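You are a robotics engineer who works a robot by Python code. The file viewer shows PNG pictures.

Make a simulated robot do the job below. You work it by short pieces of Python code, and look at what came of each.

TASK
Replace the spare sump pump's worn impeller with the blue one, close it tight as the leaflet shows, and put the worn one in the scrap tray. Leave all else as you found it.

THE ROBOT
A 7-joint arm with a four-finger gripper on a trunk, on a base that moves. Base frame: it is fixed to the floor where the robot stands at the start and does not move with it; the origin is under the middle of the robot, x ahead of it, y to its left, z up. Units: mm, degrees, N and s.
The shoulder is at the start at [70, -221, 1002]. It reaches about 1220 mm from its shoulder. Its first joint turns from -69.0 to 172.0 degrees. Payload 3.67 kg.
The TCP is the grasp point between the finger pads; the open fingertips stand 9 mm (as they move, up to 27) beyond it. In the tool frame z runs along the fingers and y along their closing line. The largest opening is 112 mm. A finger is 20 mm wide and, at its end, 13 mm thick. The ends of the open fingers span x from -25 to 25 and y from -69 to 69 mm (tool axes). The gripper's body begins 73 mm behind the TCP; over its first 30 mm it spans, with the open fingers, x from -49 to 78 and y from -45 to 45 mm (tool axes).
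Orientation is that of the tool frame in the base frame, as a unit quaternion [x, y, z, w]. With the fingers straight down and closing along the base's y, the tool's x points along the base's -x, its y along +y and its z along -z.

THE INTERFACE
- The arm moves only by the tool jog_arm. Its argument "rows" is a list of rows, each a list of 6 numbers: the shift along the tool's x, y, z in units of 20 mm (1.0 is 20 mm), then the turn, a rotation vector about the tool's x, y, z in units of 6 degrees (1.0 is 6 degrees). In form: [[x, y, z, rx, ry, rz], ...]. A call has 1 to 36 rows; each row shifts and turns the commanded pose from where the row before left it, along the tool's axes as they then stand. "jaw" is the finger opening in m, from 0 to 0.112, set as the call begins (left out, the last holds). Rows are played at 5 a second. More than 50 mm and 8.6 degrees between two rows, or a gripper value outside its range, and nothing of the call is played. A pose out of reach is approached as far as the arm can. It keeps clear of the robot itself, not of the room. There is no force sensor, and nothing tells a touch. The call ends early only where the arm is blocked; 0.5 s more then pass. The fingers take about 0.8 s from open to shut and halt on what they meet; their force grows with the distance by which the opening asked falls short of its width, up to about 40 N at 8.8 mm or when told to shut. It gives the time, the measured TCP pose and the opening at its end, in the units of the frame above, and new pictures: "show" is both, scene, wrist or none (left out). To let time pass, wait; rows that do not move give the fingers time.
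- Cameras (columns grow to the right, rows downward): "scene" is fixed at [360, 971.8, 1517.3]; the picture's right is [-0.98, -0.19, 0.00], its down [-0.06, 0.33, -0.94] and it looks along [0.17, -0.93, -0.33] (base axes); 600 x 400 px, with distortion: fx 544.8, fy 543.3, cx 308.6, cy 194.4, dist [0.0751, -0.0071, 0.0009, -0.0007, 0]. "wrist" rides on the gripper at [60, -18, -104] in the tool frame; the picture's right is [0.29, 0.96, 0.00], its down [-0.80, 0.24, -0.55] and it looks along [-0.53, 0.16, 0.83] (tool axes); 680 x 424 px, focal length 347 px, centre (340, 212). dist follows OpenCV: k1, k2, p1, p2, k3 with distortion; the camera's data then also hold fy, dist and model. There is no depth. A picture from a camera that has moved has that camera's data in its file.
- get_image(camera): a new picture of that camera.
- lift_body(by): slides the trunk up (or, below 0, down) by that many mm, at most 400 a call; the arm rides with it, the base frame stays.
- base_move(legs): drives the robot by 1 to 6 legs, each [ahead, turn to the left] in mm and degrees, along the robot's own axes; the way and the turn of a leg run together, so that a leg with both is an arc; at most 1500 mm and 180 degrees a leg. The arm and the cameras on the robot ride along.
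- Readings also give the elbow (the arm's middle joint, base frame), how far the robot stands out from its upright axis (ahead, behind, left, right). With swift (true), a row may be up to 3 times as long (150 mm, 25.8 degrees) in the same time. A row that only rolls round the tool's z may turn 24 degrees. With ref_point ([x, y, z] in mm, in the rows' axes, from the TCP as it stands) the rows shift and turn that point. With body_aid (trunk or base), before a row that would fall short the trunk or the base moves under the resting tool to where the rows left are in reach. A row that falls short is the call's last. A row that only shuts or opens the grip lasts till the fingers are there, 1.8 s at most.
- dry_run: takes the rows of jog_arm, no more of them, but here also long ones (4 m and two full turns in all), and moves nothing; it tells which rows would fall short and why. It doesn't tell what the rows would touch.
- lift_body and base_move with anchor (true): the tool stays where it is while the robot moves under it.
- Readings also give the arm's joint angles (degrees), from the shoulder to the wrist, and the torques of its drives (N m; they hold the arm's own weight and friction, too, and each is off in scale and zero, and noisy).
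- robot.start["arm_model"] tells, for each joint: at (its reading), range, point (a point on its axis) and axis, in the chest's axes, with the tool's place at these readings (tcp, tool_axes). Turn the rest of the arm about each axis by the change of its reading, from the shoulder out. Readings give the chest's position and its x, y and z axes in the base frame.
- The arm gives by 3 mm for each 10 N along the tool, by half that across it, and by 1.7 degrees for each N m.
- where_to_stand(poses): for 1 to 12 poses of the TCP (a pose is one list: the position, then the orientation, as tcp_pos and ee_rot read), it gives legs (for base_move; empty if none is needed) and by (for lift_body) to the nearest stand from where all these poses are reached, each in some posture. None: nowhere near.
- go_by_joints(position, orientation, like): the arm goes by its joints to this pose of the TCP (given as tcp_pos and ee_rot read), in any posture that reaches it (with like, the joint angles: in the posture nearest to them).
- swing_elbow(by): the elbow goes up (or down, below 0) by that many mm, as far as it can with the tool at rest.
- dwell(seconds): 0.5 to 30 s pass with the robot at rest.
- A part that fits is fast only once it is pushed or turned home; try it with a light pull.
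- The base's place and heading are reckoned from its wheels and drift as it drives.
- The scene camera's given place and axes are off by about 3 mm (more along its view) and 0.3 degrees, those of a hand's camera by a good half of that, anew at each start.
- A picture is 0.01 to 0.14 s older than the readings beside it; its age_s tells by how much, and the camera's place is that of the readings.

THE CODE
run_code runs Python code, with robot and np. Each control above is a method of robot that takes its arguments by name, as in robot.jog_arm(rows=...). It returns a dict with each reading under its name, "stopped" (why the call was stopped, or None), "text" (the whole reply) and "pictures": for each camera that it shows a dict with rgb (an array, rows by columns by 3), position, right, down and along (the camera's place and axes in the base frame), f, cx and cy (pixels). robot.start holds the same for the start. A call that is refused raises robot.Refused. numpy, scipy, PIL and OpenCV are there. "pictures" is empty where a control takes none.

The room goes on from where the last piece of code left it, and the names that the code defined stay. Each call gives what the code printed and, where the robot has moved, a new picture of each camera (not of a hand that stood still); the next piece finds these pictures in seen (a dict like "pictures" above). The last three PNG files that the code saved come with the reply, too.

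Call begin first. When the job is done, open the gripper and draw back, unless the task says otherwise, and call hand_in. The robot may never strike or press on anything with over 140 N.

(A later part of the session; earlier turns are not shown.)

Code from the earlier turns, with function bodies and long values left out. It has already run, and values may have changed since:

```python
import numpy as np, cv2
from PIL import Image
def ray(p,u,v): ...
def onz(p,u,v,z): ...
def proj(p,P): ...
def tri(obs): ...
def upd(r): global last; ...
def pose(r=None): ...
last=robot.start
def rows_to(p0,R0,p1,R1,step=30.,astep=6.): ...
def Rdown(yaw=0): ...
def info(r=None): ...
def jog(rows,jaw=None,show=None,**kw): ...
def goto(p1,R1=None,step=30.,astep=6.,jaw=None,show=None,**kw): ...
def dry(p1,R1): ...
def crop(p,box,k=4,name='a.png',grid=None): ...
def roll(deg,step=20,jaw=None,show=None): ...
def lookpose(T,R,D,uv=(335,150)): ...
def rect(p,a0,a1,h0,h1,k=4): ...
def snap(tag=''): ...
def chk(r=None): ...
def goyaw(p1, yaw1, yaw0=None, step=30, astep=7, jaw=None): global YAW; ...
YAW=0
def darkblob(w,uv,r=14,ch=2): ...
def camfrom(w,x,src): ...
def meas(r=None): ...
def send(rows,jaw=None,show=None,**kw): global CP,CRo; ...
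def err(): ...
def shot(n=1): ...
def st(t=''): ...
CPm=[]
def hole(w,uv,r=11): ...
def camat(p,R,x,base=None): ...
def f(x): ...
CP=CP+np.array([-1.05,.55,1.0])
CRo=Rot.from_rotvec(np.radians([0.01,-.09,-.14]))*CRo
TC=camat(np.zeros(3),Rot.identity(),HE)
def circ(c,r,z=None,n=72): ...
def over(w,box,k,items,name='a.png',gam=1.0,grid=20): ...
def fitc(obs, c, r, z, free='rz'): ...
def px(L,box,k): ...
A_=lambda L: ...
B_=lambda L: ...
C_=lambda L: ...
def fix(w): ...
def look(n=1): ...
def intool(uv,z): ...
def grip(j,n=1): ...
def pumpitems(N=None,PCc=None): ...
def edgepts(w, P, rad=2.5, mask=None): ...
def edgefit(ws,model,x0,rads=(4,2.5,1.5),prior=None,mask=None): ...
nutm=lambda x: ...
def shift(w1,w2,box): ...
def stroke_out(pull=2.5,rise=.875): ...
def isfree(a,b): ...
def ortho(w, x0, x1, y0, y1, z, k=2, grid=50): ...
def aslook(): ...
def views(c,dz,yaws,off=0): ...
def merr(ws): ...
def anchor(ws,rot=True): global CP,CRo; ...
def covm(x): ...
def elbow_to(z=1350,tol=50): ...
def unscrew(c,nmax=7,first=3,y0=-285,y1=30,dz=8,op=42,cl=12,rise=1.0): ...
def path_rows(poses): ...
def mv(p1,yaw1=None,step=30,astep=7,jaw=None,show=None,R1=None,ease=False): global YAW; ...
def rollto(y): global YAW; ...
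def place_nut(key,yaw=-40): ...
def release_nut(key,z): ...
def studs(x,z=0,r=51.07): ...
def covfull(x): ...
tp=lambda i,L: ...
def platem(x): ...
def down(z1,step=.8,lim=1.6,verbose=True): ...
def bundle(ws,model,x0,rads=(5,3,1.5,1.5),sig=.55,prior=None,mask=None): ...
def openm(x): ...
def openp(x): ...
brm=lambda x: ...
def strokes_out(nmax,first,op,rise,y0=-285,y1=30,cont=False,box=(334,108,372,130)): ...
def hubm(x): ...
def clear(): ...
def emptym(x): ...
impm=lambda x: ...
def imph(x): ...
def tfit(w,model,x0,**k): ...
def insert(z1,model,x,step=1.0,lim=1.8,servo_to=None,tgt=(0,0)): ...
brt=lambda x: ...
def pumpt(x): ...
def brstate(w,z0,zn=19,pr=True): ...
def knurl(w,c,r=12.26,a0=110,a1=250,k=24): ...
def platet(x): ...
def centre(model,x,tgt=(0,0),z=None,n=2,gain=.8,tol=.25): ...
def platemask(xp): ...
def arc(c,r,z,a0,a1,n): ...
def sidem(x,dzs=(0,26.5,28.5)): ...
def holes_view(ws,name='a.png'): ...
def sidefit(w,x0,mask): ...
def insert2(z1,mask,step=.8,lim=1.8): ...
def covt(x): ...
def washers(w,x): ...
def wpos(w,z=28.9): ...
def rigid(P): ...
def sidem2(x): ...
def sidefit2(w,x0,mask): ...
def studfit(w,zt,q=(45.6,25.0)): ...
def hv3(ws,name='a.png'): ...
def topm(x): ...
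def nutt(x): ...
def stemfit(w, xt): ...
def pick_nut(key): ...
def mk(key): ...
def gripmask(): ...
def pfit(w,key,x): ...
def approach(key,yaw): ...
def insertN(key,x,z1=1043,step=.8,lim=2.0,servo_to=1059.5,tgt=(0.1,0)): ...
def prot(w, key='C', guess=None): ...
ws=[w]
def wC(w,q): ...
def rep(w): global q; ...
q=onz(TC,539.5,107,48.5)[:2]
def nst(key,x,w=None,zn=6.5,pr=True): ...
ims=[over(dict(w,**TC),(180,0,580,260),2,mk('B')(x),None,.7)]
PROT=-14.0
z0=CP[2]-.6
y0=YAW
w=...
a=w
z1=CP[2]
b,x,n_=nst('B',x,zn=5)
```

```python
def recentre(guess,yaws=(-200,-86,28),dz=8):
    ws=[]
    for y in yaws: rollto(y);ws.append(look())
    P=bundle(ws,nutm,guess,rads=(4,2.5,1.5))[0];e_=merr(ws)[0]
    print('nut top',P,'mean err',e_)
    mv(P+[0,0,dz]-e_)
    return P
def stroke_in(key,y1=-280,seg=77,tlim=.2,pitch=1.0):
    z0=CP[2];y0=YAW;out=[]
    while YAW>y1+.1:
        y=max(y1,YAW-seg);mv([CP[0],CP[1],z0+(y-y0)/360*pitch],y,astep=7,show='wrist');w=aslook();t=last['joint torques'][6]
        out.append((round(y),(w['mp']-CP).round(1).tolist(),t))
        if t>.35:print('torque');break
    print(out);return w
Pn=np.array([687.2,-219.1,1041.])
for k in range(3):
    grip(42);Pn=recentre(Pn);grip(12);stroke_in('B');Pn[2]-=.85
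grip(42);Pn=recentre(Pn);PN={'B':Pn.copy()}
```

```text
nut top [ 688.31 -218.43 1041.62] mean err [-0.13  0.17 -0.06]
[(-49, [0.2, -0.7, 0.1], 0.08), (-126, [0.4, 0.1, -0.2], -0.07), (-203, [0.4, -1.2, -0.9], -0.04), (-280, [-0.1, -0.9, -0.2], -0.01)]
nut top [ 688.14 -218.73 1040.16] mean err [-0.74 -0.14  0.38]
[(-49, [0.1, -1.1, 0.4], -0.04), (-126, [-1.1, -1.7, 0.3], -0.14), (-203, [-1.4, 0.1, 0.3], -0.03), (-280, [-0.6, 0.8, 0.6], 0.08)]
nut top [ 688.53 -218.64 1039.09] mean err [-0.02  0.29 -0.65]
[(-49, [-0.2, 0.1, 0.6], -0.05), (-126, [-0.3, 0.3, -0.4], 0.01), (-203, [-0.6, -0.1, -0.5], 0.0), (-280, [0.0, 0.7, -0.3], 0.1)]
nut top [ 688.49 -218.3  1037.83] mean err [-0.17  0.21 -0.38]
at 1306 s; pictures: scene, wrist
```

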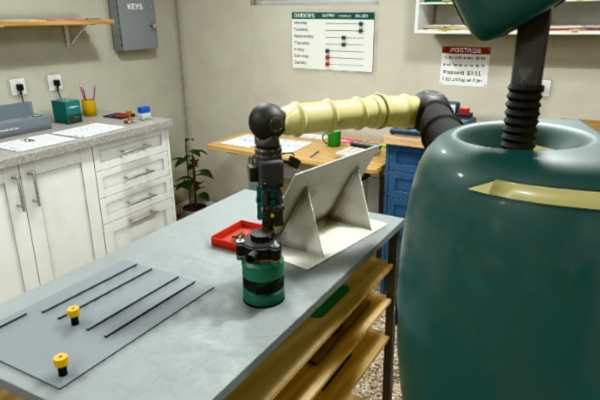

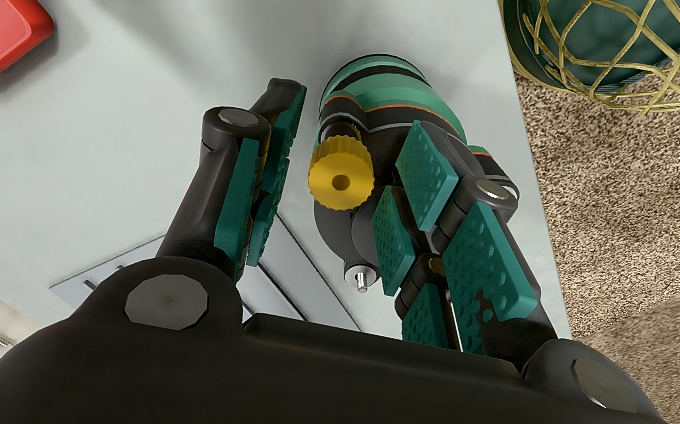

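```python
ON=['B']
mv(CP+[0,0,45],step=8);grip(112)
g0=np.r_[Pn[:2]+51*np.array([np.cos(np.radians(68.7+14)),np.sin(np.radians(68.7+14))]),8.7+14]
SV8=[]
for y in (-8,-98,-188,-268):
    mv(np.r_[g0[:2],1078]+Rdown(y).apply([16,-5,0]),y);SV8.append(look())
anchor(SV8)
def topm2(x):
    S=dict(zip('ABC',studs(x,0,51.0)));out=[circ(x,26.55,x[3]+17.6),circ(x,46.2,x[3])]
    for k in 'ABC':
        out+=[circ(S[k],12.15,x[4]),circ(S[k],3.2,x[4],36)] if k in ON else [circ(S[k],2.25,x[3]+13.4,24),circ(S[k],9.85,x[3]+2.4,36)]
    return out
x,d,e_=bundle(SV8,topm2,[*g0,996.3,1037.8]);print(x,e_,'nut over cover',x[4]-x[3])
print('at first',bundle(CPm,lambda x:[circ(x,26.55,x[3]+17.6),circ(x,46.2,x[3])]+[c for q in studs(x,x[4],51.0) for c in nutm(q)],[703.2,-172.9,8.6,996.3,1037.4])[0])
PX2=x.copy();STD=dict(zip('ABC',studs(x,0,51.0)));PROT=-(x[2]-8.7);print(STD,PROT)
over(SV8[0],(200,10,480,290),4,topm2(x),'a.png',.8)
mv([800,-100,1100],-100)
wN,xt=pick_nut('A')
over(dict(wN,**TC),(290,110,400,230),7,nutt([0,0,8])+[circ([0,0],12.15,24.3),circ([0,0],8,48)],'b.png',.7);
```

```text
anchor [-0.57 -0.49  0.01] [-0.03  0.05  0.01]
[ 694.88 -168.66   22.55  996.25 1038.52] 0.27 nut over cover 42.27310575442061
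at first [ 703.22 -172.86    8.49  995.86 1037.52]
{'A': array([ 741.98, -149.11,    0.  ]), 'B': array([ 688.26, -219.23,    0.  ]), 'C': array([ 654.39, -137.65,    0.  ])} -13.848309763189523
  centre [-1.07 -0.48] [ 0.5  1.  -1.1]
  centre [0.59 0.28] [ 1.1 -0.1 -0.7]
  centre [1.05 0.44] [ 1.7 -1.4  0.8]
  centre [ 1.25 -0.04] [ 2.2 -1.4  0.9]
gripped 22.8 [1075.61   21.89  891.4 ] (array([ 1.62, -0.42,  5.48]), 0.3, 107)
held [0.2  0.08] (array([ 1.77, -0.51,  5.16]), 0.25, 103) (array([ 0.3 , -0.09]), 0.03, 30)
at 1343 s; pictures: scene, wrist, a.png, b.png
```

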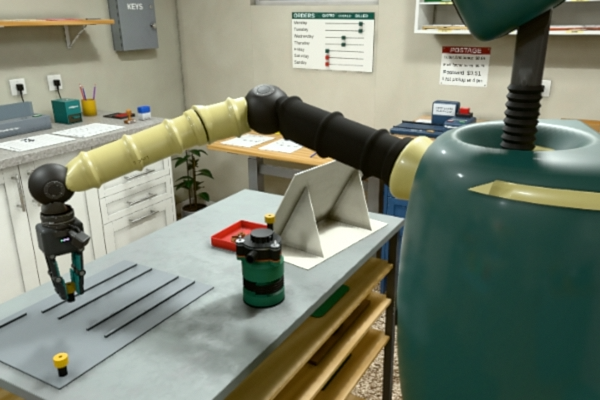

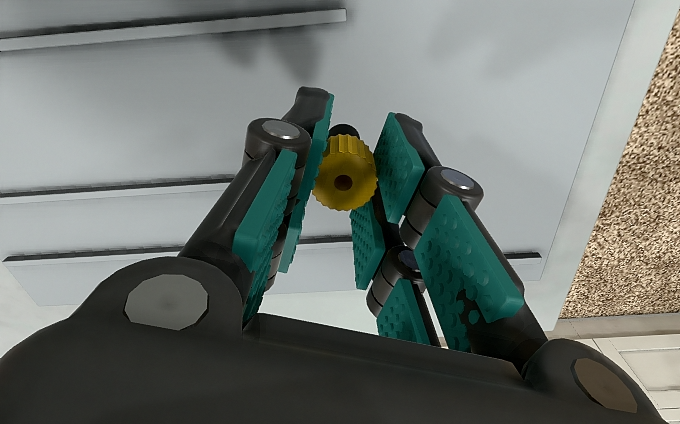

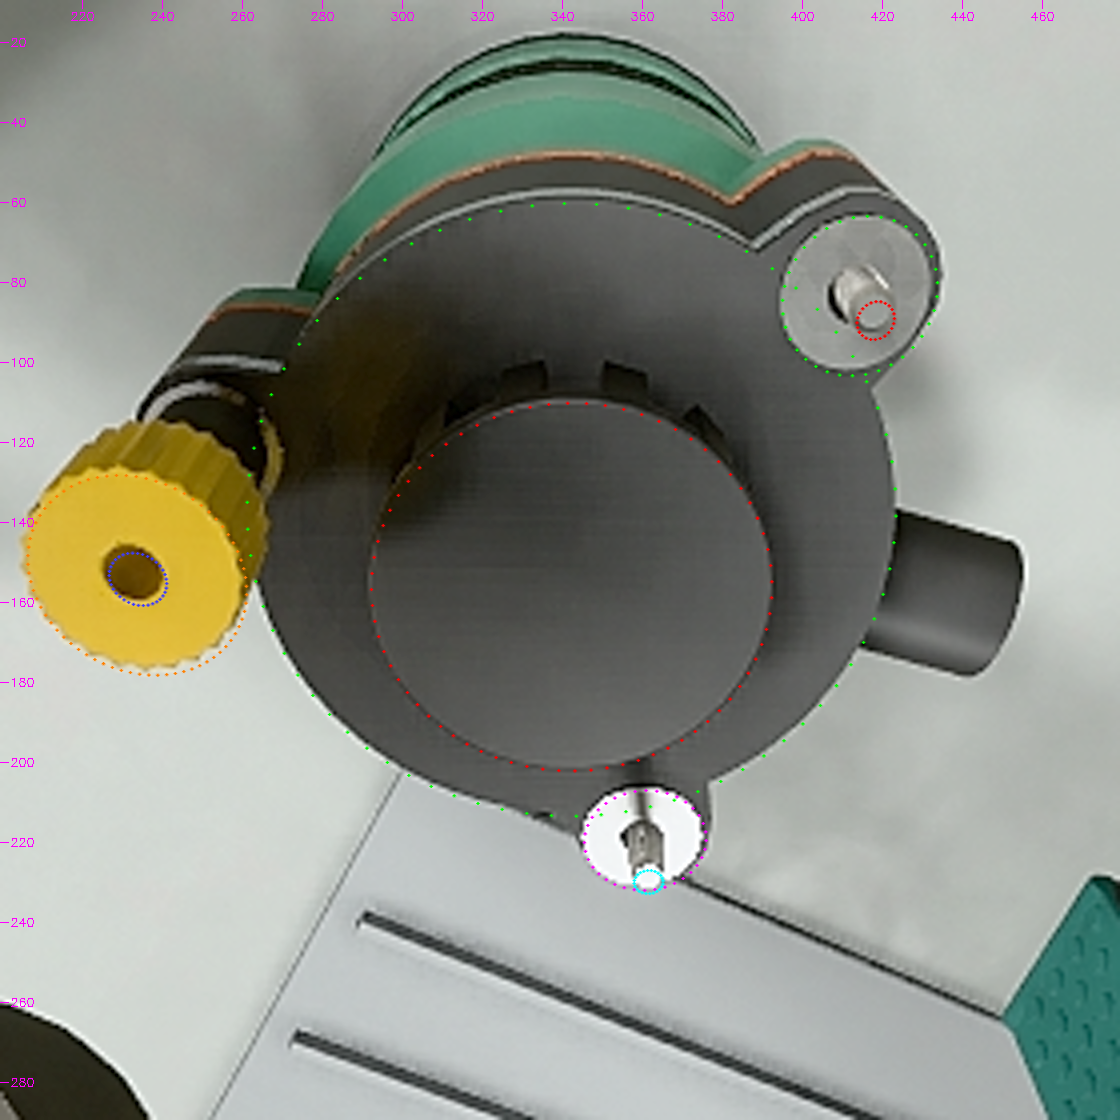

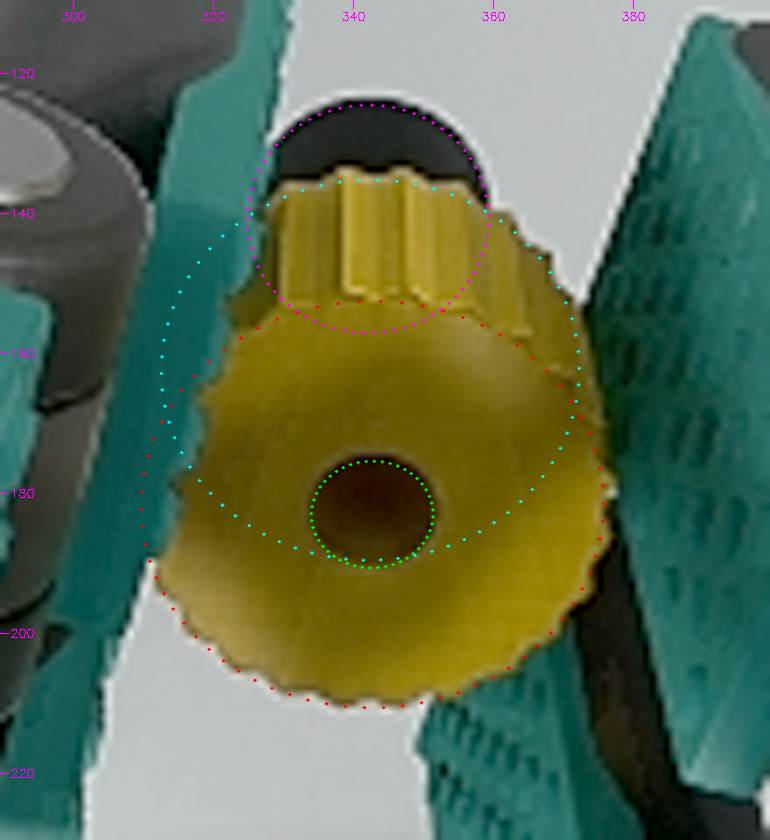

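```python
def approach(key,yaw):
    S=STD[key]
    mv([900,-20,1110],step=25);mv([S[0],S[1],1110],-20,step=25);elbow_to(1330,50);mv([S[0],S[1],1085],yaw,step=10)
    w=look();x=pfit(w,key,[0,0,CP[2]-996.3,YAW+21.3+PROT]);print(x,w['mp']-CP,last['joint angles']);im1=over(dict(w,**TC),(100,0,600,260),2,mk(key)(x[0])+[circ(x[0],2.25,x[0][2]-13.4,24)],None,.7)
    mv([S[0],S[1],1064],step=4);w=look();x=pfit(w,key,[0,0,CP[2]-996.3,YAW+21.3+PROT]);print(x,w['mp']-CP);im2=over(dict(w,**TC),(100,0,600,260),2,mk(key)(x[0]),None,.7)
    Image.fromarray(np.vstack([im1,im2])).save('a.png')
    return x[0]
x=approach('A',26)
ws,x=insertN('A',x,z1=1046.5,tgt=(.45,0))
```

```text
(array([-0.57,  1.4 , 89.54, 33.39]), 0.27, 135) [ 0.13 -1.2  -0.44] [129.5, 70.9, 61.1, 124.2, 104.9, 90.6, -155.1]
(array([-0.07,  2.  , 67.34, 32.98]), 0.26, 132) [ 0.17 -0.9  -0.62]
1063.2 [ 0.3  0.3 66.9] lag 0.3 m 0.1 | 1062.4 [ 0.3  0.4 66.9] lag 1.0 m 0.9 | 1061.6 [ 0.4 -0.2 65.6] lag 0.5 m -1.1 | 1060.8 [ 0.7 -0.3 65. ] lag 0.5 m -0.8 | 1060.0 [ 0.  -0.9 63.3] lag -0.5 m -0.7 | 1059.2 [-0.1 -0.1 63. ] lag 0.1 m -0.5 | 1058.4 [ 1.1 -0.2 62.5] lag 0.4 m 0.6 | 1057.6 [ 0.6 -0.3 61. ] lag -0.3 m -0.7 | 1056.8 [ 0.2  1.  60. ] lag -0.5 m -1.1 | 1056.0 [ 0.3  0.2 59.5] lag -0.1 m -0.6 | 1055.2 [ 0.3  0.7 59.2] lag 0.4 m 0.0 | 1054.4 [ 0.5  0.3 57.7] lag -0.4 m -0.1 | 1053.6 [ 0.4  0.3 57.8] lag 0.7 m 0.9 | 1052.8 [ 0.5  0.8 56.7] lag 0.2 m -0.1 | 1052.0 [ 0.5  0.6 55.3] lag -0.4 m 0.3 | 1051.2 [ 0.5  0.6 55.3] lag 0.5 m 1.1 | 1050.4 [ 0.5  1.  54.3] lag 0.2 m -0.4 | 1049.6 [ 0.6  0.3 53.7] lag 0.4 m -0.7 | 1048.8 [ 0.6 -0.1 52. ] lag -0.6 m -0.9 | 1048.0 [ 0.5 -0.1 52.1] lag 0.3 m -0.2 | 1047.2 [ 0.6 -0.1 52.1] lag 1.1 m 0.6 | 1046.6 [ 0.5 -0.1 52.1] lag 1.7 m 1.2 |
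at 1361 s; pictures: scene, wrist, a.png
```

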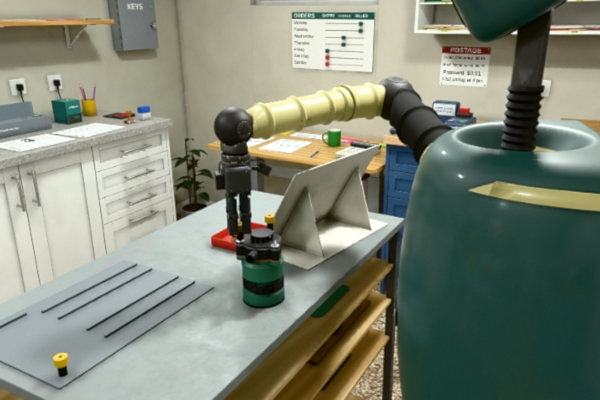

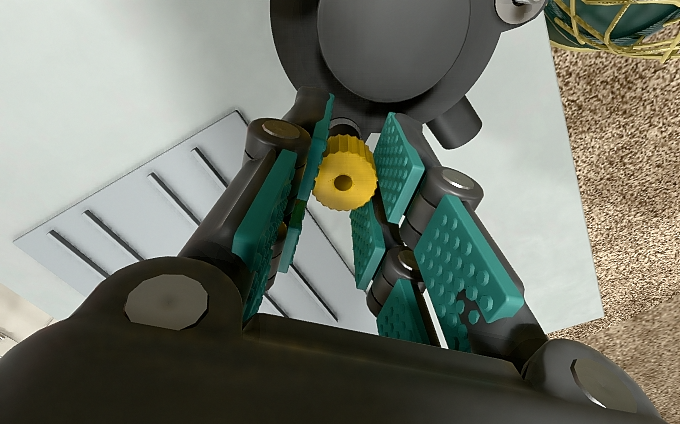

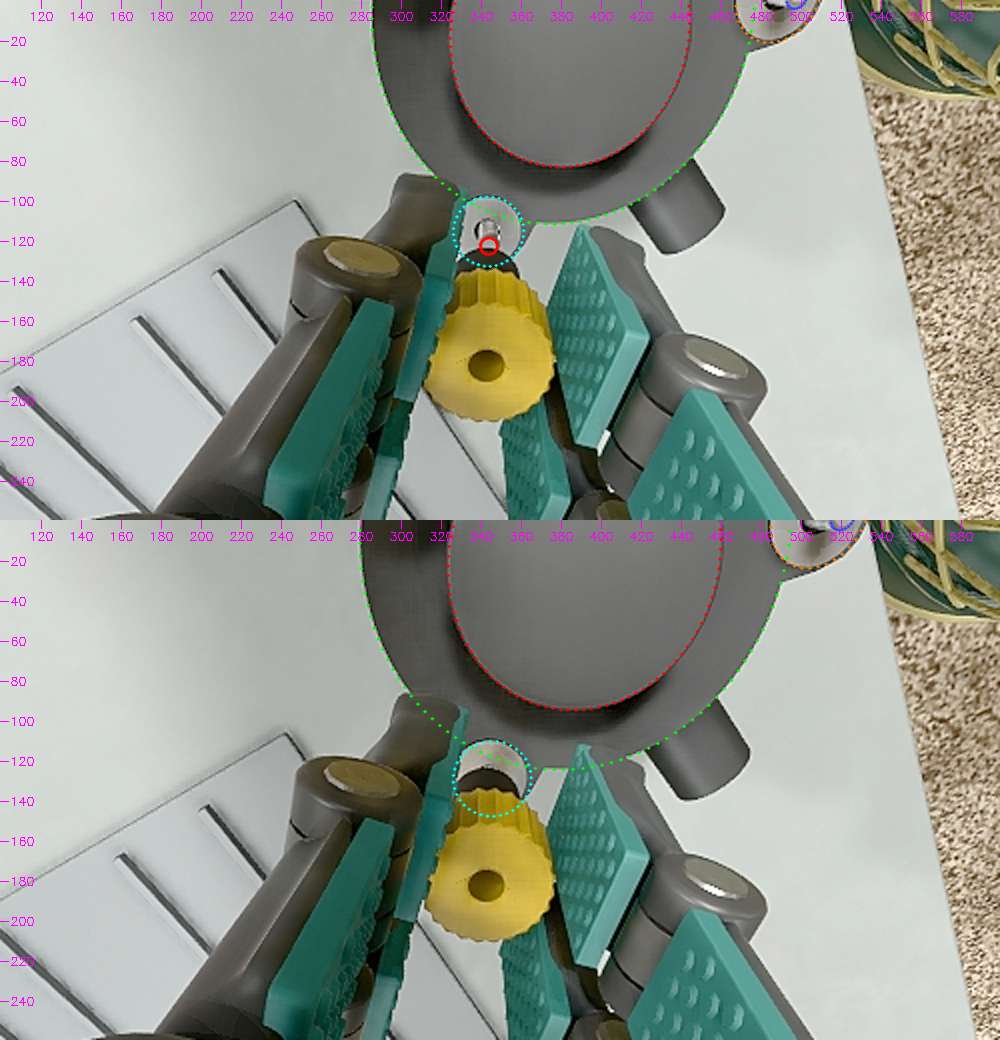

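```python
def first_stroke(key,x,zn=7.7):
    z0=CP[2]+.4;y0=YAW
    for y in [y0-8,y0-18,y0-30,y0-50]+list(np.linspace(y0-80,-280,7)):
        mv([CP[0],CP[1],z0+(y-y0)/360*1.1],y,astep=5);w,x,n_=nst(key,x,zn=zn)
        if abs(last['joint torques'][6])>.38:print('torque');return w,x
    a=w;z1=CP[2]
    mv([CP[0],CP[1],z1+3.2]);b,x,n_=nst(key,x,zn=zn);print('pull',b['mp'][2]-a['mp'][2],shift(a,b,(334,108,372,130)));mv([CP[0],CP[1],z1+.8])
    return b,x
b,x=first_stroke('A',x)
```

```text
yaw 18 cmd 1047.0 err [0.7 0.6 1.3] stud [ 0.6  0.1 52.2] turn 13.9 nut [0.1 8.2] top 1040.1 w 22.8 T [-0.08, 0.51, -0.07]
yaw 8 cmd 1047.0 err [0.8 0.7 1.2] stud [ 0.3 -1.6 52.1] turn 12.1 nut [0.1 8.2] top 1040.0 w 22.8 T [-0.06, 0.78, 0.08]
yaw -4 cmd 1047.0 err [1.4 0.6 0.9] stud [ 0.7 -0.3 51.7] turn 13.7 nut [0.1 8.3] top 1039.6 w 22.8 T [-0.13, 0.36, 0.13]
yaw -24 cmd 1046.8 err [0.8 0.5 1.7] stud [ 0.8 -0.3 51.6] turn 13.8 nut [0.1 8.1] top 1040.3 w 22.8 T [0.27, -0.1, -0.02]
yaw -54 cmd 1046.8 err [ 0.6 -0.8  1. ] stud [ 0.6 -0.1 51.7] turn 13.8 nut [0.1 8.2] top 1039.5 w 22.8 T [0.33, -0.55, -0.03]
yaw -92 cmd 1046.6 err [ 0.1 -0.6  1.5] stud [ 0.8  0.  52.1] turn 13.8 nut [0.  8.2] top 1040.0 w 22.8 T [-0.07, -1.51, -0.03]
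yaw -129 cmd 1046.6 err [-0.3  0.3  0.7] stud [ 1.6  0.7 50.4] turn 13.5 nut [0.1 8.1] top 1039.2 w 22.8 T [-0.42, -0.92, -0.07]
yaw -167 cmd 1046.4 err [-0.9  0.   1.1] stud [ 1.9  0.8 51.7] turn 13.8 nut [0.2 8.1] top 1039.4 w 22.8 T [-0.47, -1.12, -0.01]
yaw -205 cmd 1046.2 err [-1.2  0.5  1.8] stud [ 1.7 -0.5 51.5] turn 13.4 nut [0.2 8.1] top 1040.0 w 22.8 T [-0.46, -1.84, -0.04]
yaw -242 cmd 1046.2 err [-0.7  0.5  0.8] stud [ 1.9 -1.5 49.5] turn 13.6 nut [0.1 8.1] top 1038.9 w 22.8 T [-0.69, 0.34, 0.05]
yaw -280 cmd 1046.0 err [0.3 0.9 1.2] stud [ 0.9 -0.5 50.9] turn 14.1 nut [0.1 8. ] top 1039.2 w 22.8 T [-0.68, 0.32, 0.02]
yaw -280 cmd 1049.2 err [ 0.3  0.9 -2. ] stud [ 0.9 -0.4 50.9] turn 14.1 nut [0.1 8. ] top 1039.2 w 22.8 T [-0.85, 0.38, 0.02]
pull -0.009498091980958634 (array([0., 0.]), 0.99)
at 1383 s; pictures: scene, wrist
```

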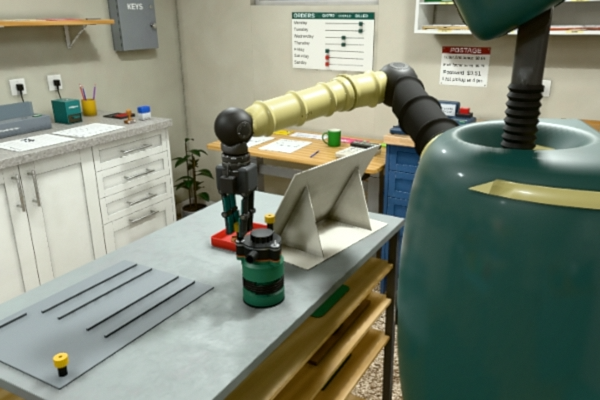

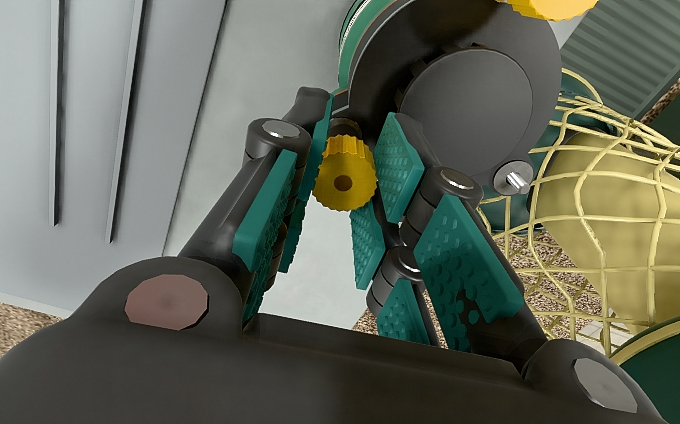

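```python
def run_down(key,z=1040.3):
    Pn=np.r_[STD[key][:2],z]
    for k in range(3):
        grip(42);Pn=recentre(Pn,(-200,-86,26))
        if Pn[2]<1037.9: print('low already');PN[key]=Pn;return
        grip(12);w=stroke_in(key,seg=77 if k<1 else 34);Pn[2]-=.85
        if YAW>-279:break
    grip(42);Pn=recentre(Pn,(-200,-86,26));PN[key]=Pn.copy()
run_down('A')
```

```text
nut top [ 741.49 -148.49 1041.28] mean err [ 0.52  0.19 -0.11]
[(-51, [0.9, 0.0, -0.6], 0.09), (-128, [0.6, -0.1, -0.4], 0.05), (-205, [0.3, 0.2, -0.5], -0.1), (-280, [1.2, 0.9, -0.5], -0.01)]
nut top [ 742.25 -148.5  1040.82] mean err [ 0.82  0.59 -0.02]
[(-8, [0.2, 0.6, -1.2], -0.01), (-42, [-0.1, 0.5, -1.5], 0.01), (-76, [0.1, 1.0, -0.8], 0.01), (-110, [0.6, 0.6, -1.4], -0.05), (-144, [0.6, 0.3, -1.0], 0.02), (-178, [0.5, 1.5, -0.5], 0.05), (-212, [0.6, 0.4, -0.4], 0.04), (-246, [0.7, 0.5, -0.8], -0.11), (-280, [0.7, 0.5, 0.0], -0.05)]
nut top [ 742.12 -148.45 1040.08] mean err [ 0.71  0.46 -0.16]
[(-8, [1.0, 0.9, -1.2], -0.08), (-42, [1.0, 1.5, -0.8], -0.08), (-76, [0.2, 0.8, -1.2], -0.04), (-110, [0.8, 1.0, -0.8], 0.07), (-144, [1.0, 0.3, -1.3], -0.09), (-178, [0.6, 0.7, 0.0], -0.01), (-212, [0.3, 0.1, -0.3], -0.07), (-246, [0.5, 0.4, -0.2], -0.04), (-280, [0.7, 0.1, -0.4], -0.03)]
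nut top [ 741.75 -148.74 1039.36] mean err [0.63 0.35 0.26]
at 1449 s; pictures: scene, wrist
```

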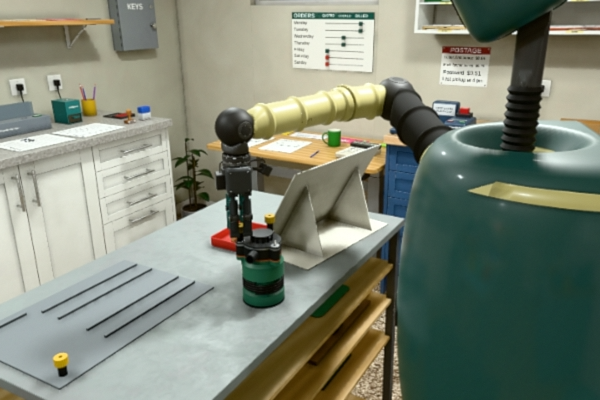

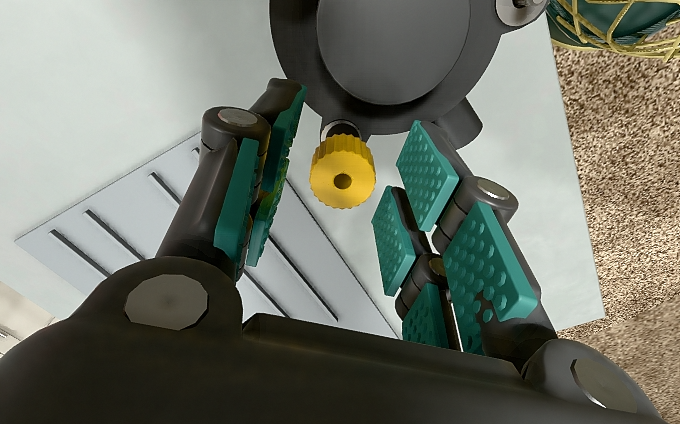

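```python
ON=['B','A']
mv(CP+[0,0,55],step=8)
wN,xt=pick_nut('C')
over(dict(wN,**TC),(290,110,400,230),7,nutt([0,0,8])+[circ([0,0],12.15,24.3),circ([0,0],8,48)],'b.png',.7)
x=approach('C',26)
```

```text
centre [ 0.38 -0.4 ] [ 1.3  0.7 -0. ]
  centre [-0.17 -0.02] [-0.2  0.1 -0.3]
  centre [1.19 0.07] [ 2.2 -0.7 -0.2]
  centre [-0.09  0.26] [ 1.6 -1.2 -0.5]
gripped 22.0 [992.97 184.4  890.58] (array([-0.4 , -0.28,  5.07]), 0.35, 109)
held [-2.03  0.29] (array([-0.32, -0.31,  4.96]), 0.33, 107) (array([ 1.07, -0.  ]), 0.03, 29)
(array([ 0.29,  1.15, 88.35, 34.18]), 0.25, 142) [ 1.3   0.5  -1.35] [134.8, 77.0, 59.8, 135.4, 106.1, 93.1, -149.0]
(array([ 0.02,  0.55, 67.01, 33.96]), 0.26, 138) [0.91 0.8  0.09]
at 1478 s; pictures: scene, wrist, b.png, a.png
```

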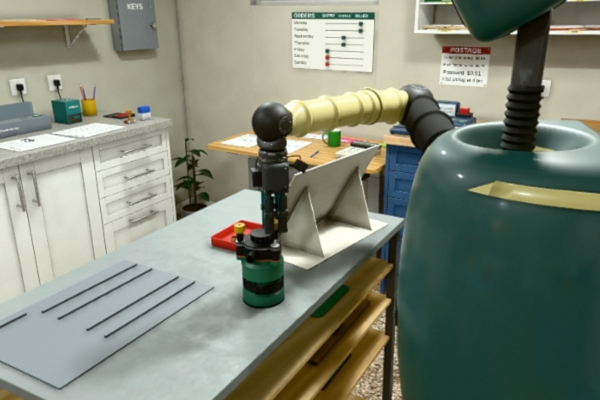

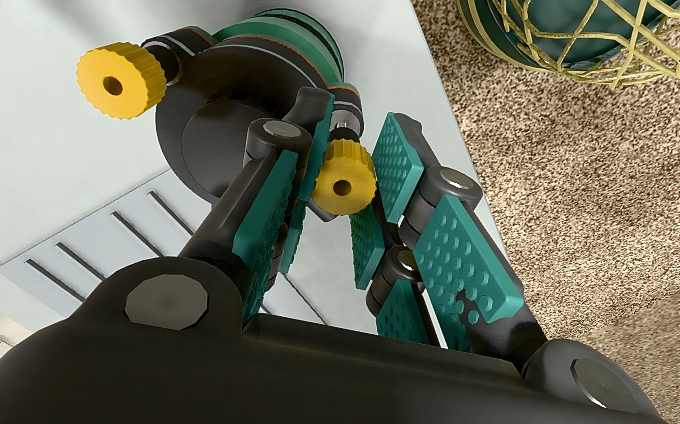

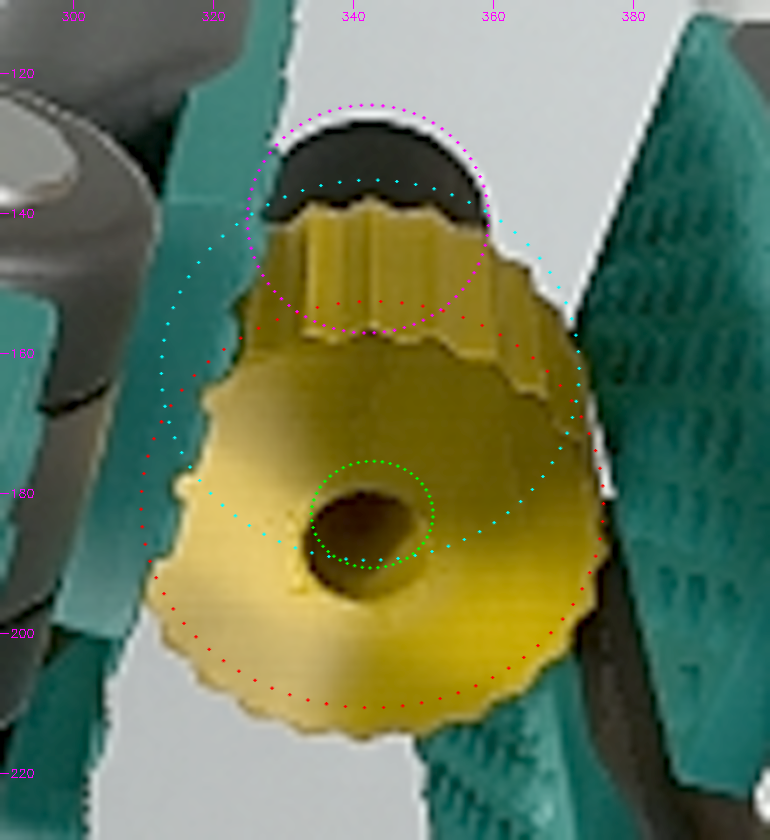

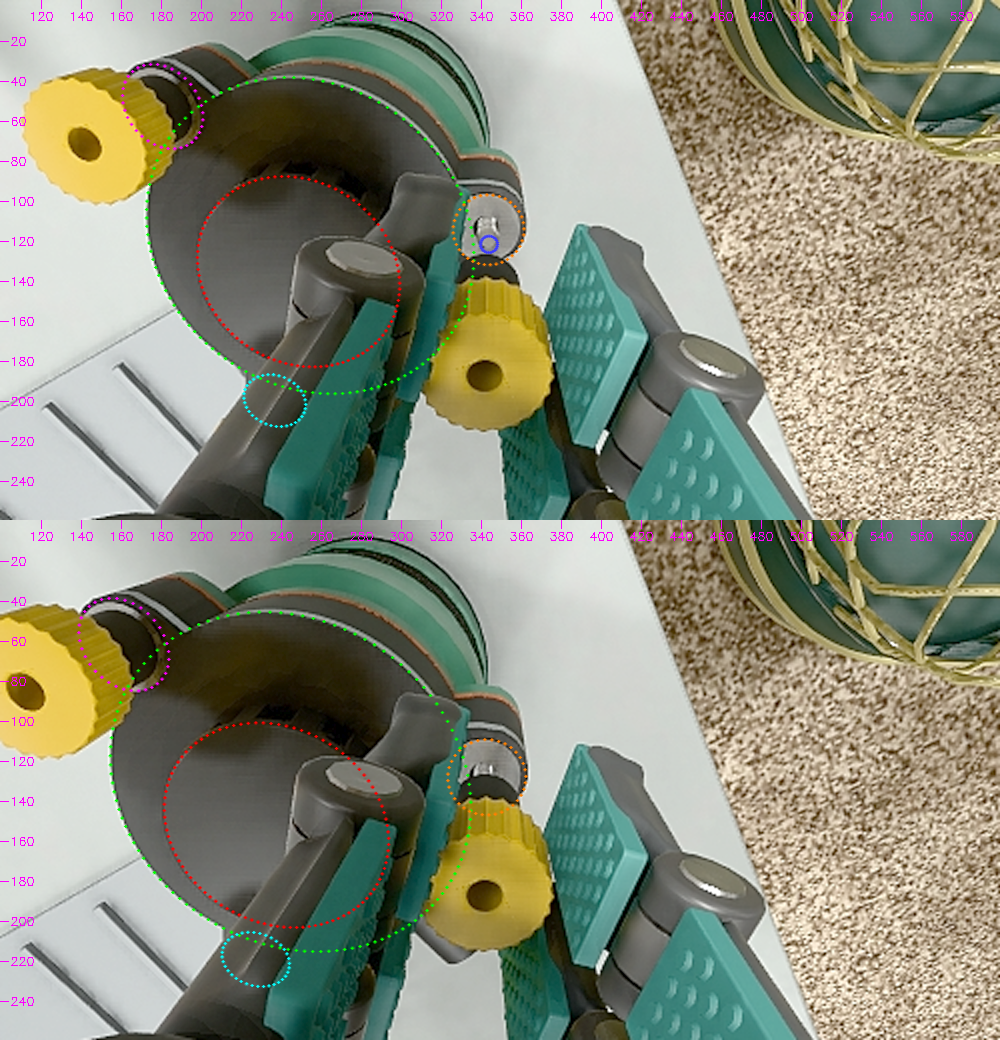

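```python
ws,x=insertN('C',x,z1=1046.5,tgt=(-.75,.15))
```

```text
1063.2 [ 0.2  0.5 67. ] lag 0.8 m 0.9 | 1062.4 [-1.2  0.9 65.6] lag -0.2 m -0.6 | 1061.6 [-1.   0.5 65.3] lag 0.5 m -0.1 | 1060.8 [-1.7  0.3 63.9] lag -0.3 m -0.1 | 1060.0 [ 1.2 -0.4 63.3] lag 0.1 m -0.2 | 1059.2 [ 0.5  0.2 60.2] lag -2.2 m -1.0 | 1058.4 [-0.4 -0.7 61.9] lag 0.4 m -0.2 | 1057.6 [ 0.1  0.5 61.1] lag 0.2 m 0.1 | 1056.8 [ 0.2 -0.2 60.3] lag 0.2 m -0.2 | 1056.0 [ 1.4 -0.3 57.8] lag -1.5 m -0.7 | 1055.2 [ 1.9 -0.8 58.4] lag -0.1 m -0.3 | 1054.4 [ 1.7 -0.2 56.9] lag -0.7 m 0.1 | 1053.6 [ 1.8  0.3 55.1] lag -1.7 m -0.4 | 1052.8 [ 1.8 -0.1 54.5] lag -1.5 m -0.3 | 1052.0 [ 1.8 -0.1 54.3] lag -0.9 m 0.3 | 1051.2 [ 0.4 -0.6 54.5] lag 0.1 m -1.3 | 1050.4 [ 0.4 -0.6 54.3] lag 0.8 m -0.7 | 1049.6 [ 0.5 -0.5 53. ] lag 0.3 m -1.2 | 1048.8 [-0.  -0.3 52.3] lag 0.3 m -0.8 | 1048.0 [ 0.5  0.2 50.7] lag -0.5 m -0.4 | 1047.2 [ 0.5  0.1 50.8] lag 0.5 m 0.4 | 1046.6 [ 0.6  0.2 50.6] lag 0.8 m 0.9 |
at 1488 s; pictures: scene, wrist
```

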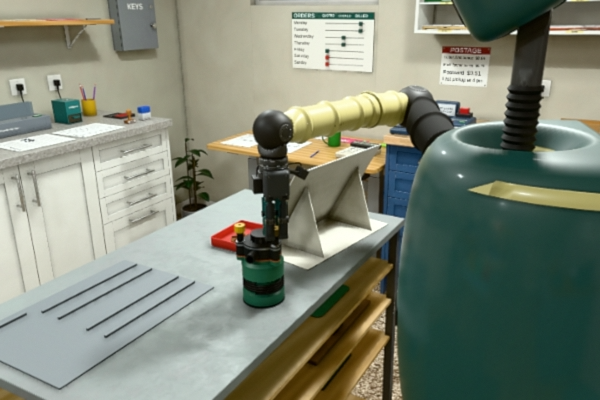

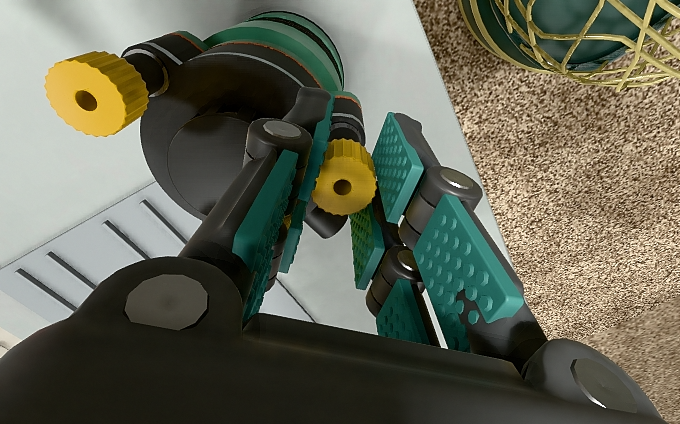

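```python
mv(CP+[0,0,.6]);grip(21);grip(42)
Pn=recentre(np.r_[STD['C'][:2],1041.5],(26,-94,-214,26))
for j in(30,26,22.8,12):grip(j)
mv(CP+[0,0,-1.4])
b,x=first_stroke('C',np.zeros(4),8)
```

```text
nut top [ 654.36 -137.35 1043.05] mean err [1.14 0.42 0.27]
yaw 18 cmd 1049.8 err [ 1.5  0.6 -0.1] stud [-1.6  1.3 54.6] turn 11.2 nut [-0.2  9. ] top 1040.7 w 22.1 T [-0.19, 0.77, 0.03]
yaw 8 cmd 1049.8 err [0.9 0.8 0.2] stud [ 1.5 -1.3 54.9] turn 16.0 nut [-0.2  9.1] top 1040.9 w 21.6 T [-0.14, 0.49, 0.03]
yaw -4 cmd 1049.8 err [0.6 0.2 0.5] stud [ 2.8 -0.5 53.1] turn 15.5 nut [-0.2  9. ] top 1041.3 w 21.6 T [0.44, -0.15, 0.11]
yaw -24 cmd 1049.6 err [0.4 0.6 0.8] stud [ 2.7 -0.5 54. ] turn 15.3 nut [-0.2  9. ] top 1041.3 w 21.6 T [0.45, 0.14, 0.04]
yaw -54 cmd 1049.6 err [0.7 0.8 0.6] stud [ 2.7 -0.4 54.3] turn 13.8 nut [-0.2  8.8] top 1041.4 w 21.6 T [0.12, 0.5, 0.13]
yaw -92 cmd 1049.4 err [0.9 1.1 0.1] stud [ 3.4 -1.  52.2] turn 13.0 nut [-0.2  8.9] top 1040.6 w 21.6 T [0.46, -0.03, 0.01]
yaw -129 cmd 1049.4 err [0.7 0.4 0.7] stud [ 2.3 -1.6 51.4] turn 13.3 nut [-0.2  8.8] top 1041.3 w 21.6 T [0.49, 1.34, 0.02]
yaw -167 cmd 1049.2 err [0.5 0.5 1.4] stud [ 0.7 -0.2 53.7] turn 13.8 nut [-0.   9.1] top 1041.6 w 21.6 T [0.32, -0.19, 0.04]
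yaw -205 cmd 1049.0 err [ 0.8 -0.2  1.5] stud [-0.1 -0.1 53.7] turn 14.3 nut [-0.2  9.1] top 1041.3 w 21.6 T [0.18, 0.43, -0.01]
yaw -242 cmd 1049.0 err [0.7 0.6 1. ] stud [-0.2  0.1 54.3] turn 14.4 nut [-0.2  9.1] top 1040.8 w 21.6 T [0.4, 1.19, -0.15]
yaw -280 cmd 1048.8 err [-0.   0.3  1.4] stud [-0.3 -0.5 53.8] turn 13.8 nut [-0.2  9.1] top 1041.2 w 21.6 T [0.65, 0.29, 0.06]
yaw -280 cmd 1052.0 err [ 0.6  0.7 -1.9] stud [-0.4 -0.6 53.8] turn 13.6 nut [-0.1  9.1] top 1040.9 w 21.6 T [0.24, -0.21, 0.06]
pull -0.1771702241312596 (array([0., 0.]), 1.0)
at 1524 s; pictures: scene, wrist
```

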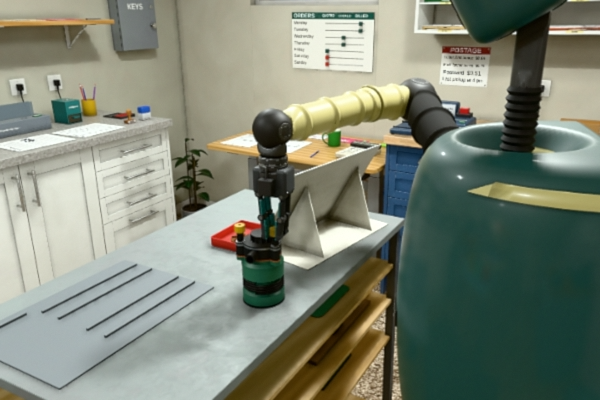

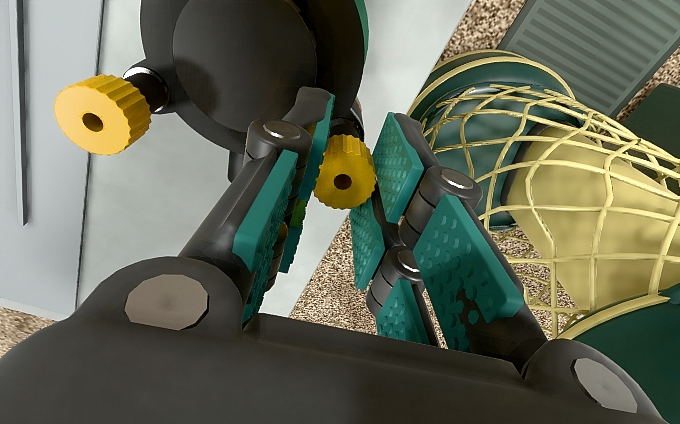

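```python
run_down('C',1041.3)
ON=['A','B','C']
def survey(g):
    global SVx
    mv(CP+[0,0,max(0,1090-CP[2])],step=8);grip(112);SVx=[]
    for y in (-8,-68,-128,-188,-248):
        mv(np.r_[g[:2],1100]+Rdown(y).apply([18,-5,0]),y);SVx.append(look())
    anchor(SVx)
    def m(x):
        out=[circ(x,26.55,x[3]+17.6),circ(x,46.2,x[3])]
        for q,z in zip(studs(x,0,51.0),x[4:7]):out+=[circ(q,12.15,z),circ(q,3.2,z,36)]
        return out
    x,d,e_=bundle(SVx,m,[*g[:3],996.2,1038,1038,1038]);print('pump',x[:4],'nuts over cover (A,B,C)',x[4:]-x[3],e_)
    return x,m
PX3,m3=survey(PX2)
x,d,e_=bundle(CPm,m3,[703.2,-172.9,8.6,996.2,1038,1038,1038]);print('at first',x[:4],x[4:]-x[3],e_);REF=x
```

```text
nut top [ 653.62 -136.89 1041.7 ] mean err [ 0.08  0.35 -0.55]
[(-51, [1.5, 0.4, -0.2], -0.11), (-128, [0.5, 0.6, -0.2], 0.16), (-205, [-0.1, 0.8, -0.1], -0.02), (-280, [0.6, 0.6, -0.7], -0.06)]
nut top [ 653.89 -136.79 1040.74] mean err [-0.02  0.37 -0.25]
[(-8, [-0.9, 0.5, -0.8], 0.04), (-42, [-0.4, 0.9, -0.4], 0.01), (-76, [0.7, 1.0, -0.9], -0.05), (-110, [0.2, 0.6, 0.1], 0.06), (-144, [0.4, 0.3, -0.9], 0.11), (-178, [0.0, 0.7, 0.3], 0.03), (-212, [0.5, -0.2, -0.3], -0.06), (-246, [0.1, 0.1, -0.5], 0.07), (-280, [-0.0, 0.4, -0.2], -0.06)]
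nut top [ 654.03 -136.89 1039.87] mean err [ 0.54  0.09 -0.17]
[(-8, [-0.0, 0.5, -1.1], 0.08), (-42, [0.7, 0.8, -0.7], -0.17), (-76, [1.7, -0.3, -0.3], -0.19), (-110, [1.6, 0.4, 0.3], -0.03), (-144, [1.8, 0.3, -1.0], 0.07), (-178, [1.8, -0.4, -0.3], -0.08), (-212, [0.2, 1.0, -0.5], 0.06), (-246, [-0.3, 0.0, -0.2], 0.02), (-280, [-0.1, 0.0, -0.1], -0.13)]
nut top [ 653.9  -136.85 1038.98] mean err [0.46 0.13 0.01]
anchor [0.31 0.98 0.34] [ 0.06 -0.02  0.05]
pump [ 694.55 -167.45   22.49  996.41] nuts over cover (A,B,C) [41.87 42.13 42.15] 0.24
at first [ 703.23 -172.86    8.49  995.85] [41.61 41.65 41.76] 0.23
at 1603 s; pictures: scene, wrist
```

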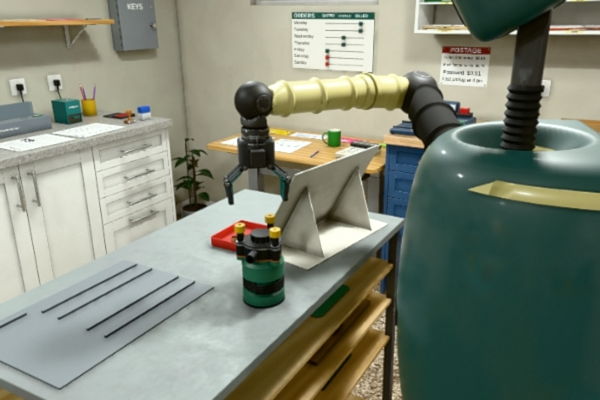

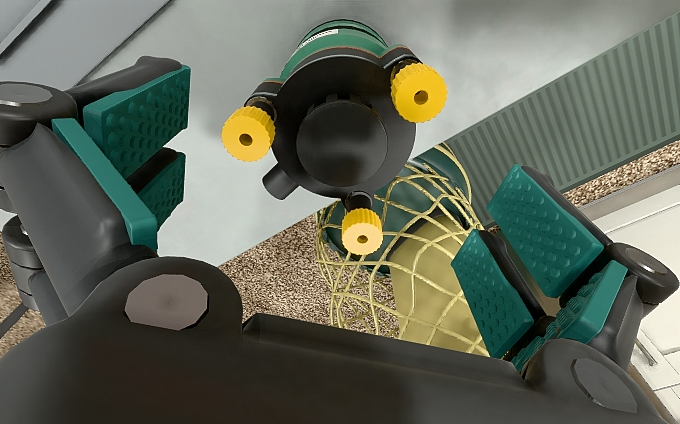

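```python
STD=dict(zip('ABC',studs(PX3,0,51.0)));PROT=-(PX3[2]-8.7)
def goto_nut(key,y0):
    S=STD[key]
    mv([CP[0],CP[1],max(CP[2],1085)],step=8);mv([S[0],S[1],1085],y0-228,jaw=.042,step=12);mv([S[0],S[1],1046],step=6)
    return recentre(np.r_[S[:2],1038],(y0-228,y0-114,y0))
def tighten(key,ymin=-280,stp=6,tstop=.5):
    for j in(28,24,0):grip(j)
    z0=CP[2];y0=YAW;w=look();k0=knurl(w,[0,0,tfit(w,lambda y:nutt([0,0,y[0]]),[8])[0][0]],12.15);zn=tfit(w,lambda y:nutt([0,0,y[0]]),[8])[0][0];print('start',k0,zn,w['w'])
    kp=k0[0];slip=0;log=[]
    while YAW>ymin:
        mv([CP[0],CP[1],z0+(YAW-stp-y0)/360],YAW-stp,astep=3,show='wrist');w=aslook();t=last['joint torques'][6]
        k=knurl(w,[0,0,zn],12.15);slip+=(k[0]-kp+9.5)%15-9.5;kp=k[0]
        tw=np.degrees((w['mR']*CRo.inv()).as_rotvec())[2]
        print('%d T%.2f slip%.0f tw%.1f e%s'%(YAW,t,slip,tw,(w['mp']-CP).round(0).astype(int).tolist()),end=' | ');log.append(t)
        if t>tstop:print('\nFIRM');return True
        if slip<-14:print('\nSLIP');return False
    return False
goto_nut('A',26);ok=tighten('A')
w,x,n_=nst('A',np.zeros(4),zn=8)
```

```text
nut top [ 741.61 -148.4  1039.01] mean err [ 0.15 -0.36 -0.81]
start (np.float64(-0.3), np.float64(0.145)) 9.698313472319125 22.5
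20 T0.04 slip-0 tw0.2 e[0, 0, -1] | 14 T-0.06 slip0 tw0.1 e[1, 0, -1] | 8 T-0.14 slip0 tw0.2 e[-1, -1, -1] | 2 T0.01 slip0 tw0.0 e[0, 0, 0] | -4 T-0.13 slip-0 tw0.2 e[0, 0, -1] | -10 T0.08 slip-0 tw-0.1 e[0, 0, 0] | -16 T0.01 slip-1 tw0.2 e[0, -1, 0] | -22 T0.05 slip-1 tw-0.0 e[0, 0, -1] | -28 T-0.01 slip-1 tw-0.1 e[0, 0, -1] | -34 T0.14 slip-1 tw0.1 e[0, -1, -1] | -40 T-0.01 slip-1 tw0.1 e[1, -1, 0] | -46 T0.05 slip-1 tw0.0 e[1, -1, -1] | -52 T0.05 slip-0 tw-0.0 e[1, -2, -1] | -58 T0.07 slip-0 tw0.2 e[1, -1, 0] | -64 T-0.02 slip-0 tw0.2 e[1, -1, 0] | -70 T-0.08 slip-0 tw0.2 e[0, -1, 0] | -76 T0.11 slip-1 tw0.2 e[0, -1, -1] | -82 T-0.11 slip-1 tw0.3 e[1, -2, 0] | -88 T-0.10 slip-0 tw0.3 e[0, -1, 0] | -94 T0.05 slip-1 tw0.1 e[0, -2, 0] | -100 T0.08 slip-1 tw0.2 e[0, -1, 0] | -106 T0.01 slip-1 tw0.3 e[0, -1, 0] | -112 T0.06 slip-1 tw0.2 e[0, -1, -1] | -118 T-0.01 slip-1 tw0.3 e[0, -1, 0] | -124 T0.06 slip-1 tw0.2 e[0, -1, -1] | -130 T0.11 slip-1 tw0.4 e[0, 0, -1] | -136 T0.19 slip-1 tw0.2 e[0, -1, -1] | -142 T-0.08 slip-1 tw0.5 e[-1, -1, 0] | -148 T0.00 slip-1 tw0.4 e[-1, -1, 0] | -154 T0.02 slip-1 tw0.5 e[-1, 0, 0] | -160 T-0.04 slip-1 tw0.5 e[-1, 0, 0] | -166 T0.10 slip-1 tw0.2 e[-1, 0, 0] | -172 T-0.06 slip-1 tw0.2 e[0, -1, 0] | -178 T0.05 slip-1 tw0.5 e[-1, -1, -1] | -184 T-0.02 slip-1 tw0.4 e[0, -1, -1] | -190 T0.12 slip-2 tw0.4 e[-1, 0, -1] | -196 T0.16 slip-2 tw0.5 e[-1, -1, -1] | -202 T0.08 slip-1 tw0.5 e[0, -1, 0] | -208 T0.05 slip-1 tw0.2 e[-1, 0, -1] | -214 T0.07 slip-1 tw0.2 e[0, 0, 0] | -220 T-0.03 slip-1 tw0.2 e[0, 0, 0] | -226 T0.15 slip-1 tw0.7 e[0, 0, 0] | -232 T0.17 slip-2 tw0.3 e[0, 0, -1] | -238 T0.13 slip-2 tw0.6 e[-1, 0, -1] | -244 T0.07 slip-1 tw0.4 e[-1, 0, -1] | -250 T0.05 slip-2 tw0.6 e[1, 0, 0] | -256 T0.08 slip-1 tw0.6 e[-1, 0, -1] | -262 T0.44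 slip-2 tw0.9 e[0, 1, -1] | -268 T0.28 slip-8 tw0.7 e[0, -1, -1] | -274 T0.52 slip-13 tw1.3 e[1, 0, -1] | 
FIRM
yaw -274 cmd 1046.9 err [ 0.6  0.1 -1.1] stud [-2.  -0.  48.4] turn 13.8 nut [-0.1  8.3] top 1037.5 w 21.3 T [-0.22, 0.79, 0.42]
at 1657 s; pictures: scene, wrist
```

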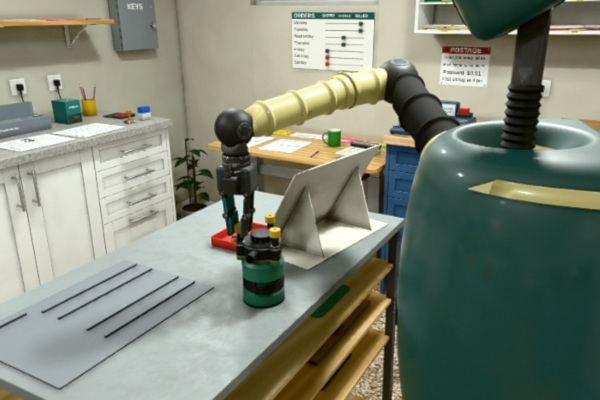

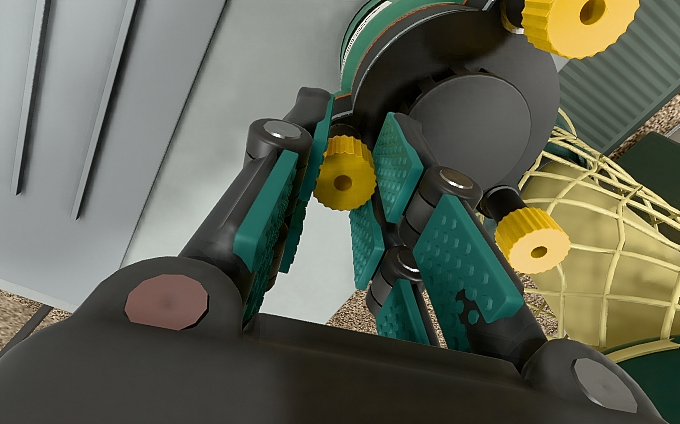

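```python
def tighten(key,ymin=-280,stp=6,tstop=.5,verbose=False):
    for j in(28,24,0):grip(j)
    z0=CP[2];y0=YAW;w=look();zn=tfit(w,lambda y:nutt([0,0,y[0]]),[8])[0][0];k0=knurl(w,[0,0,zn],12.15);print('start',k0,zn,w['w'])
    kp=k0[0];slip=0;log=[];res='END';sl=[0]
    while YAW>ymin:
        mv([CP[0],CP[1],z0+(YAW-stp-y0)/360],YAW-stp,astep=3,show='wrist');w=aslook();t=last['joint torques'][6]
        k=knurl(w,[0,0,zn],12.15);slip+=(k[0]-kp+9.5)%15-9.5;kp=k[0];sl.append(slip)
        tw=np.degrees((w['mR']*CRo.inv()).as_rotvec())[2]
        log.append('%d T%.2f slip%.0f tw%.1f e%s'%(YAW,t,slip,tw,(w['mp']-CP).round(0).astype(int).tolist()))
        if t>tstop:res='FIRM';break
        if len(sl)>3 and sl[-1]-sl[-4]<-2*stp:res='SLIP';break
    print(' | '.join(log if verbose else log[-9:]),res);return res
grip(21);grip(42)
goto_nut('C',26);res=tighten('C')
if res=='END':
    grip(21);grip(42);recentre(np.r_[STD['C'][:2],1038],(-200,-86,26));res=tighten('C')
w,x,n_=nst('C',np.zeros(4),zn=8)
```

```text
nut top [ 654.1  -136.93 1039.23] mean err [-0.28 -0.94 -0.57]
start (np.float64(0.8), np.float64(0.054)) 9.332651845575384 22.4
-196 T0.24 slip1 tw0.6 e[-1, -1, -1] | -202 T0.17 slip1 tw0.6 e[-1, 0, -1] | -208 T0.13 slip1 tw0.8 e[-1, -1, -1] | -214 T0.33 slip-0 tw0.9 e[-1, 0, -1] | -220 T0.30 slip1 tw0.9 e[-1, 0, -1] | -226 T0.26 slip0 tw0.7 e[-1, -1, -1] | -232 T0.37 slip0 tw0.8 e[0, 0, -1] | -238 T0.34 slip0 tw1.0 e[-1, 0, 0] | -244 T0.52 slip-1 tw1.1 e[-1, 0, -1] FIRM
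yaw -244 cmd 1046.9 err [-0.4 -0.6 -0.3] stud [-0.6  0.9 50.9] turn 13.8 nut [0.  9.1] top 1037.5 w 22.4 T [-0.08, 0.7, 0.2]
at 1711 s; pictures: scene, wrist
```

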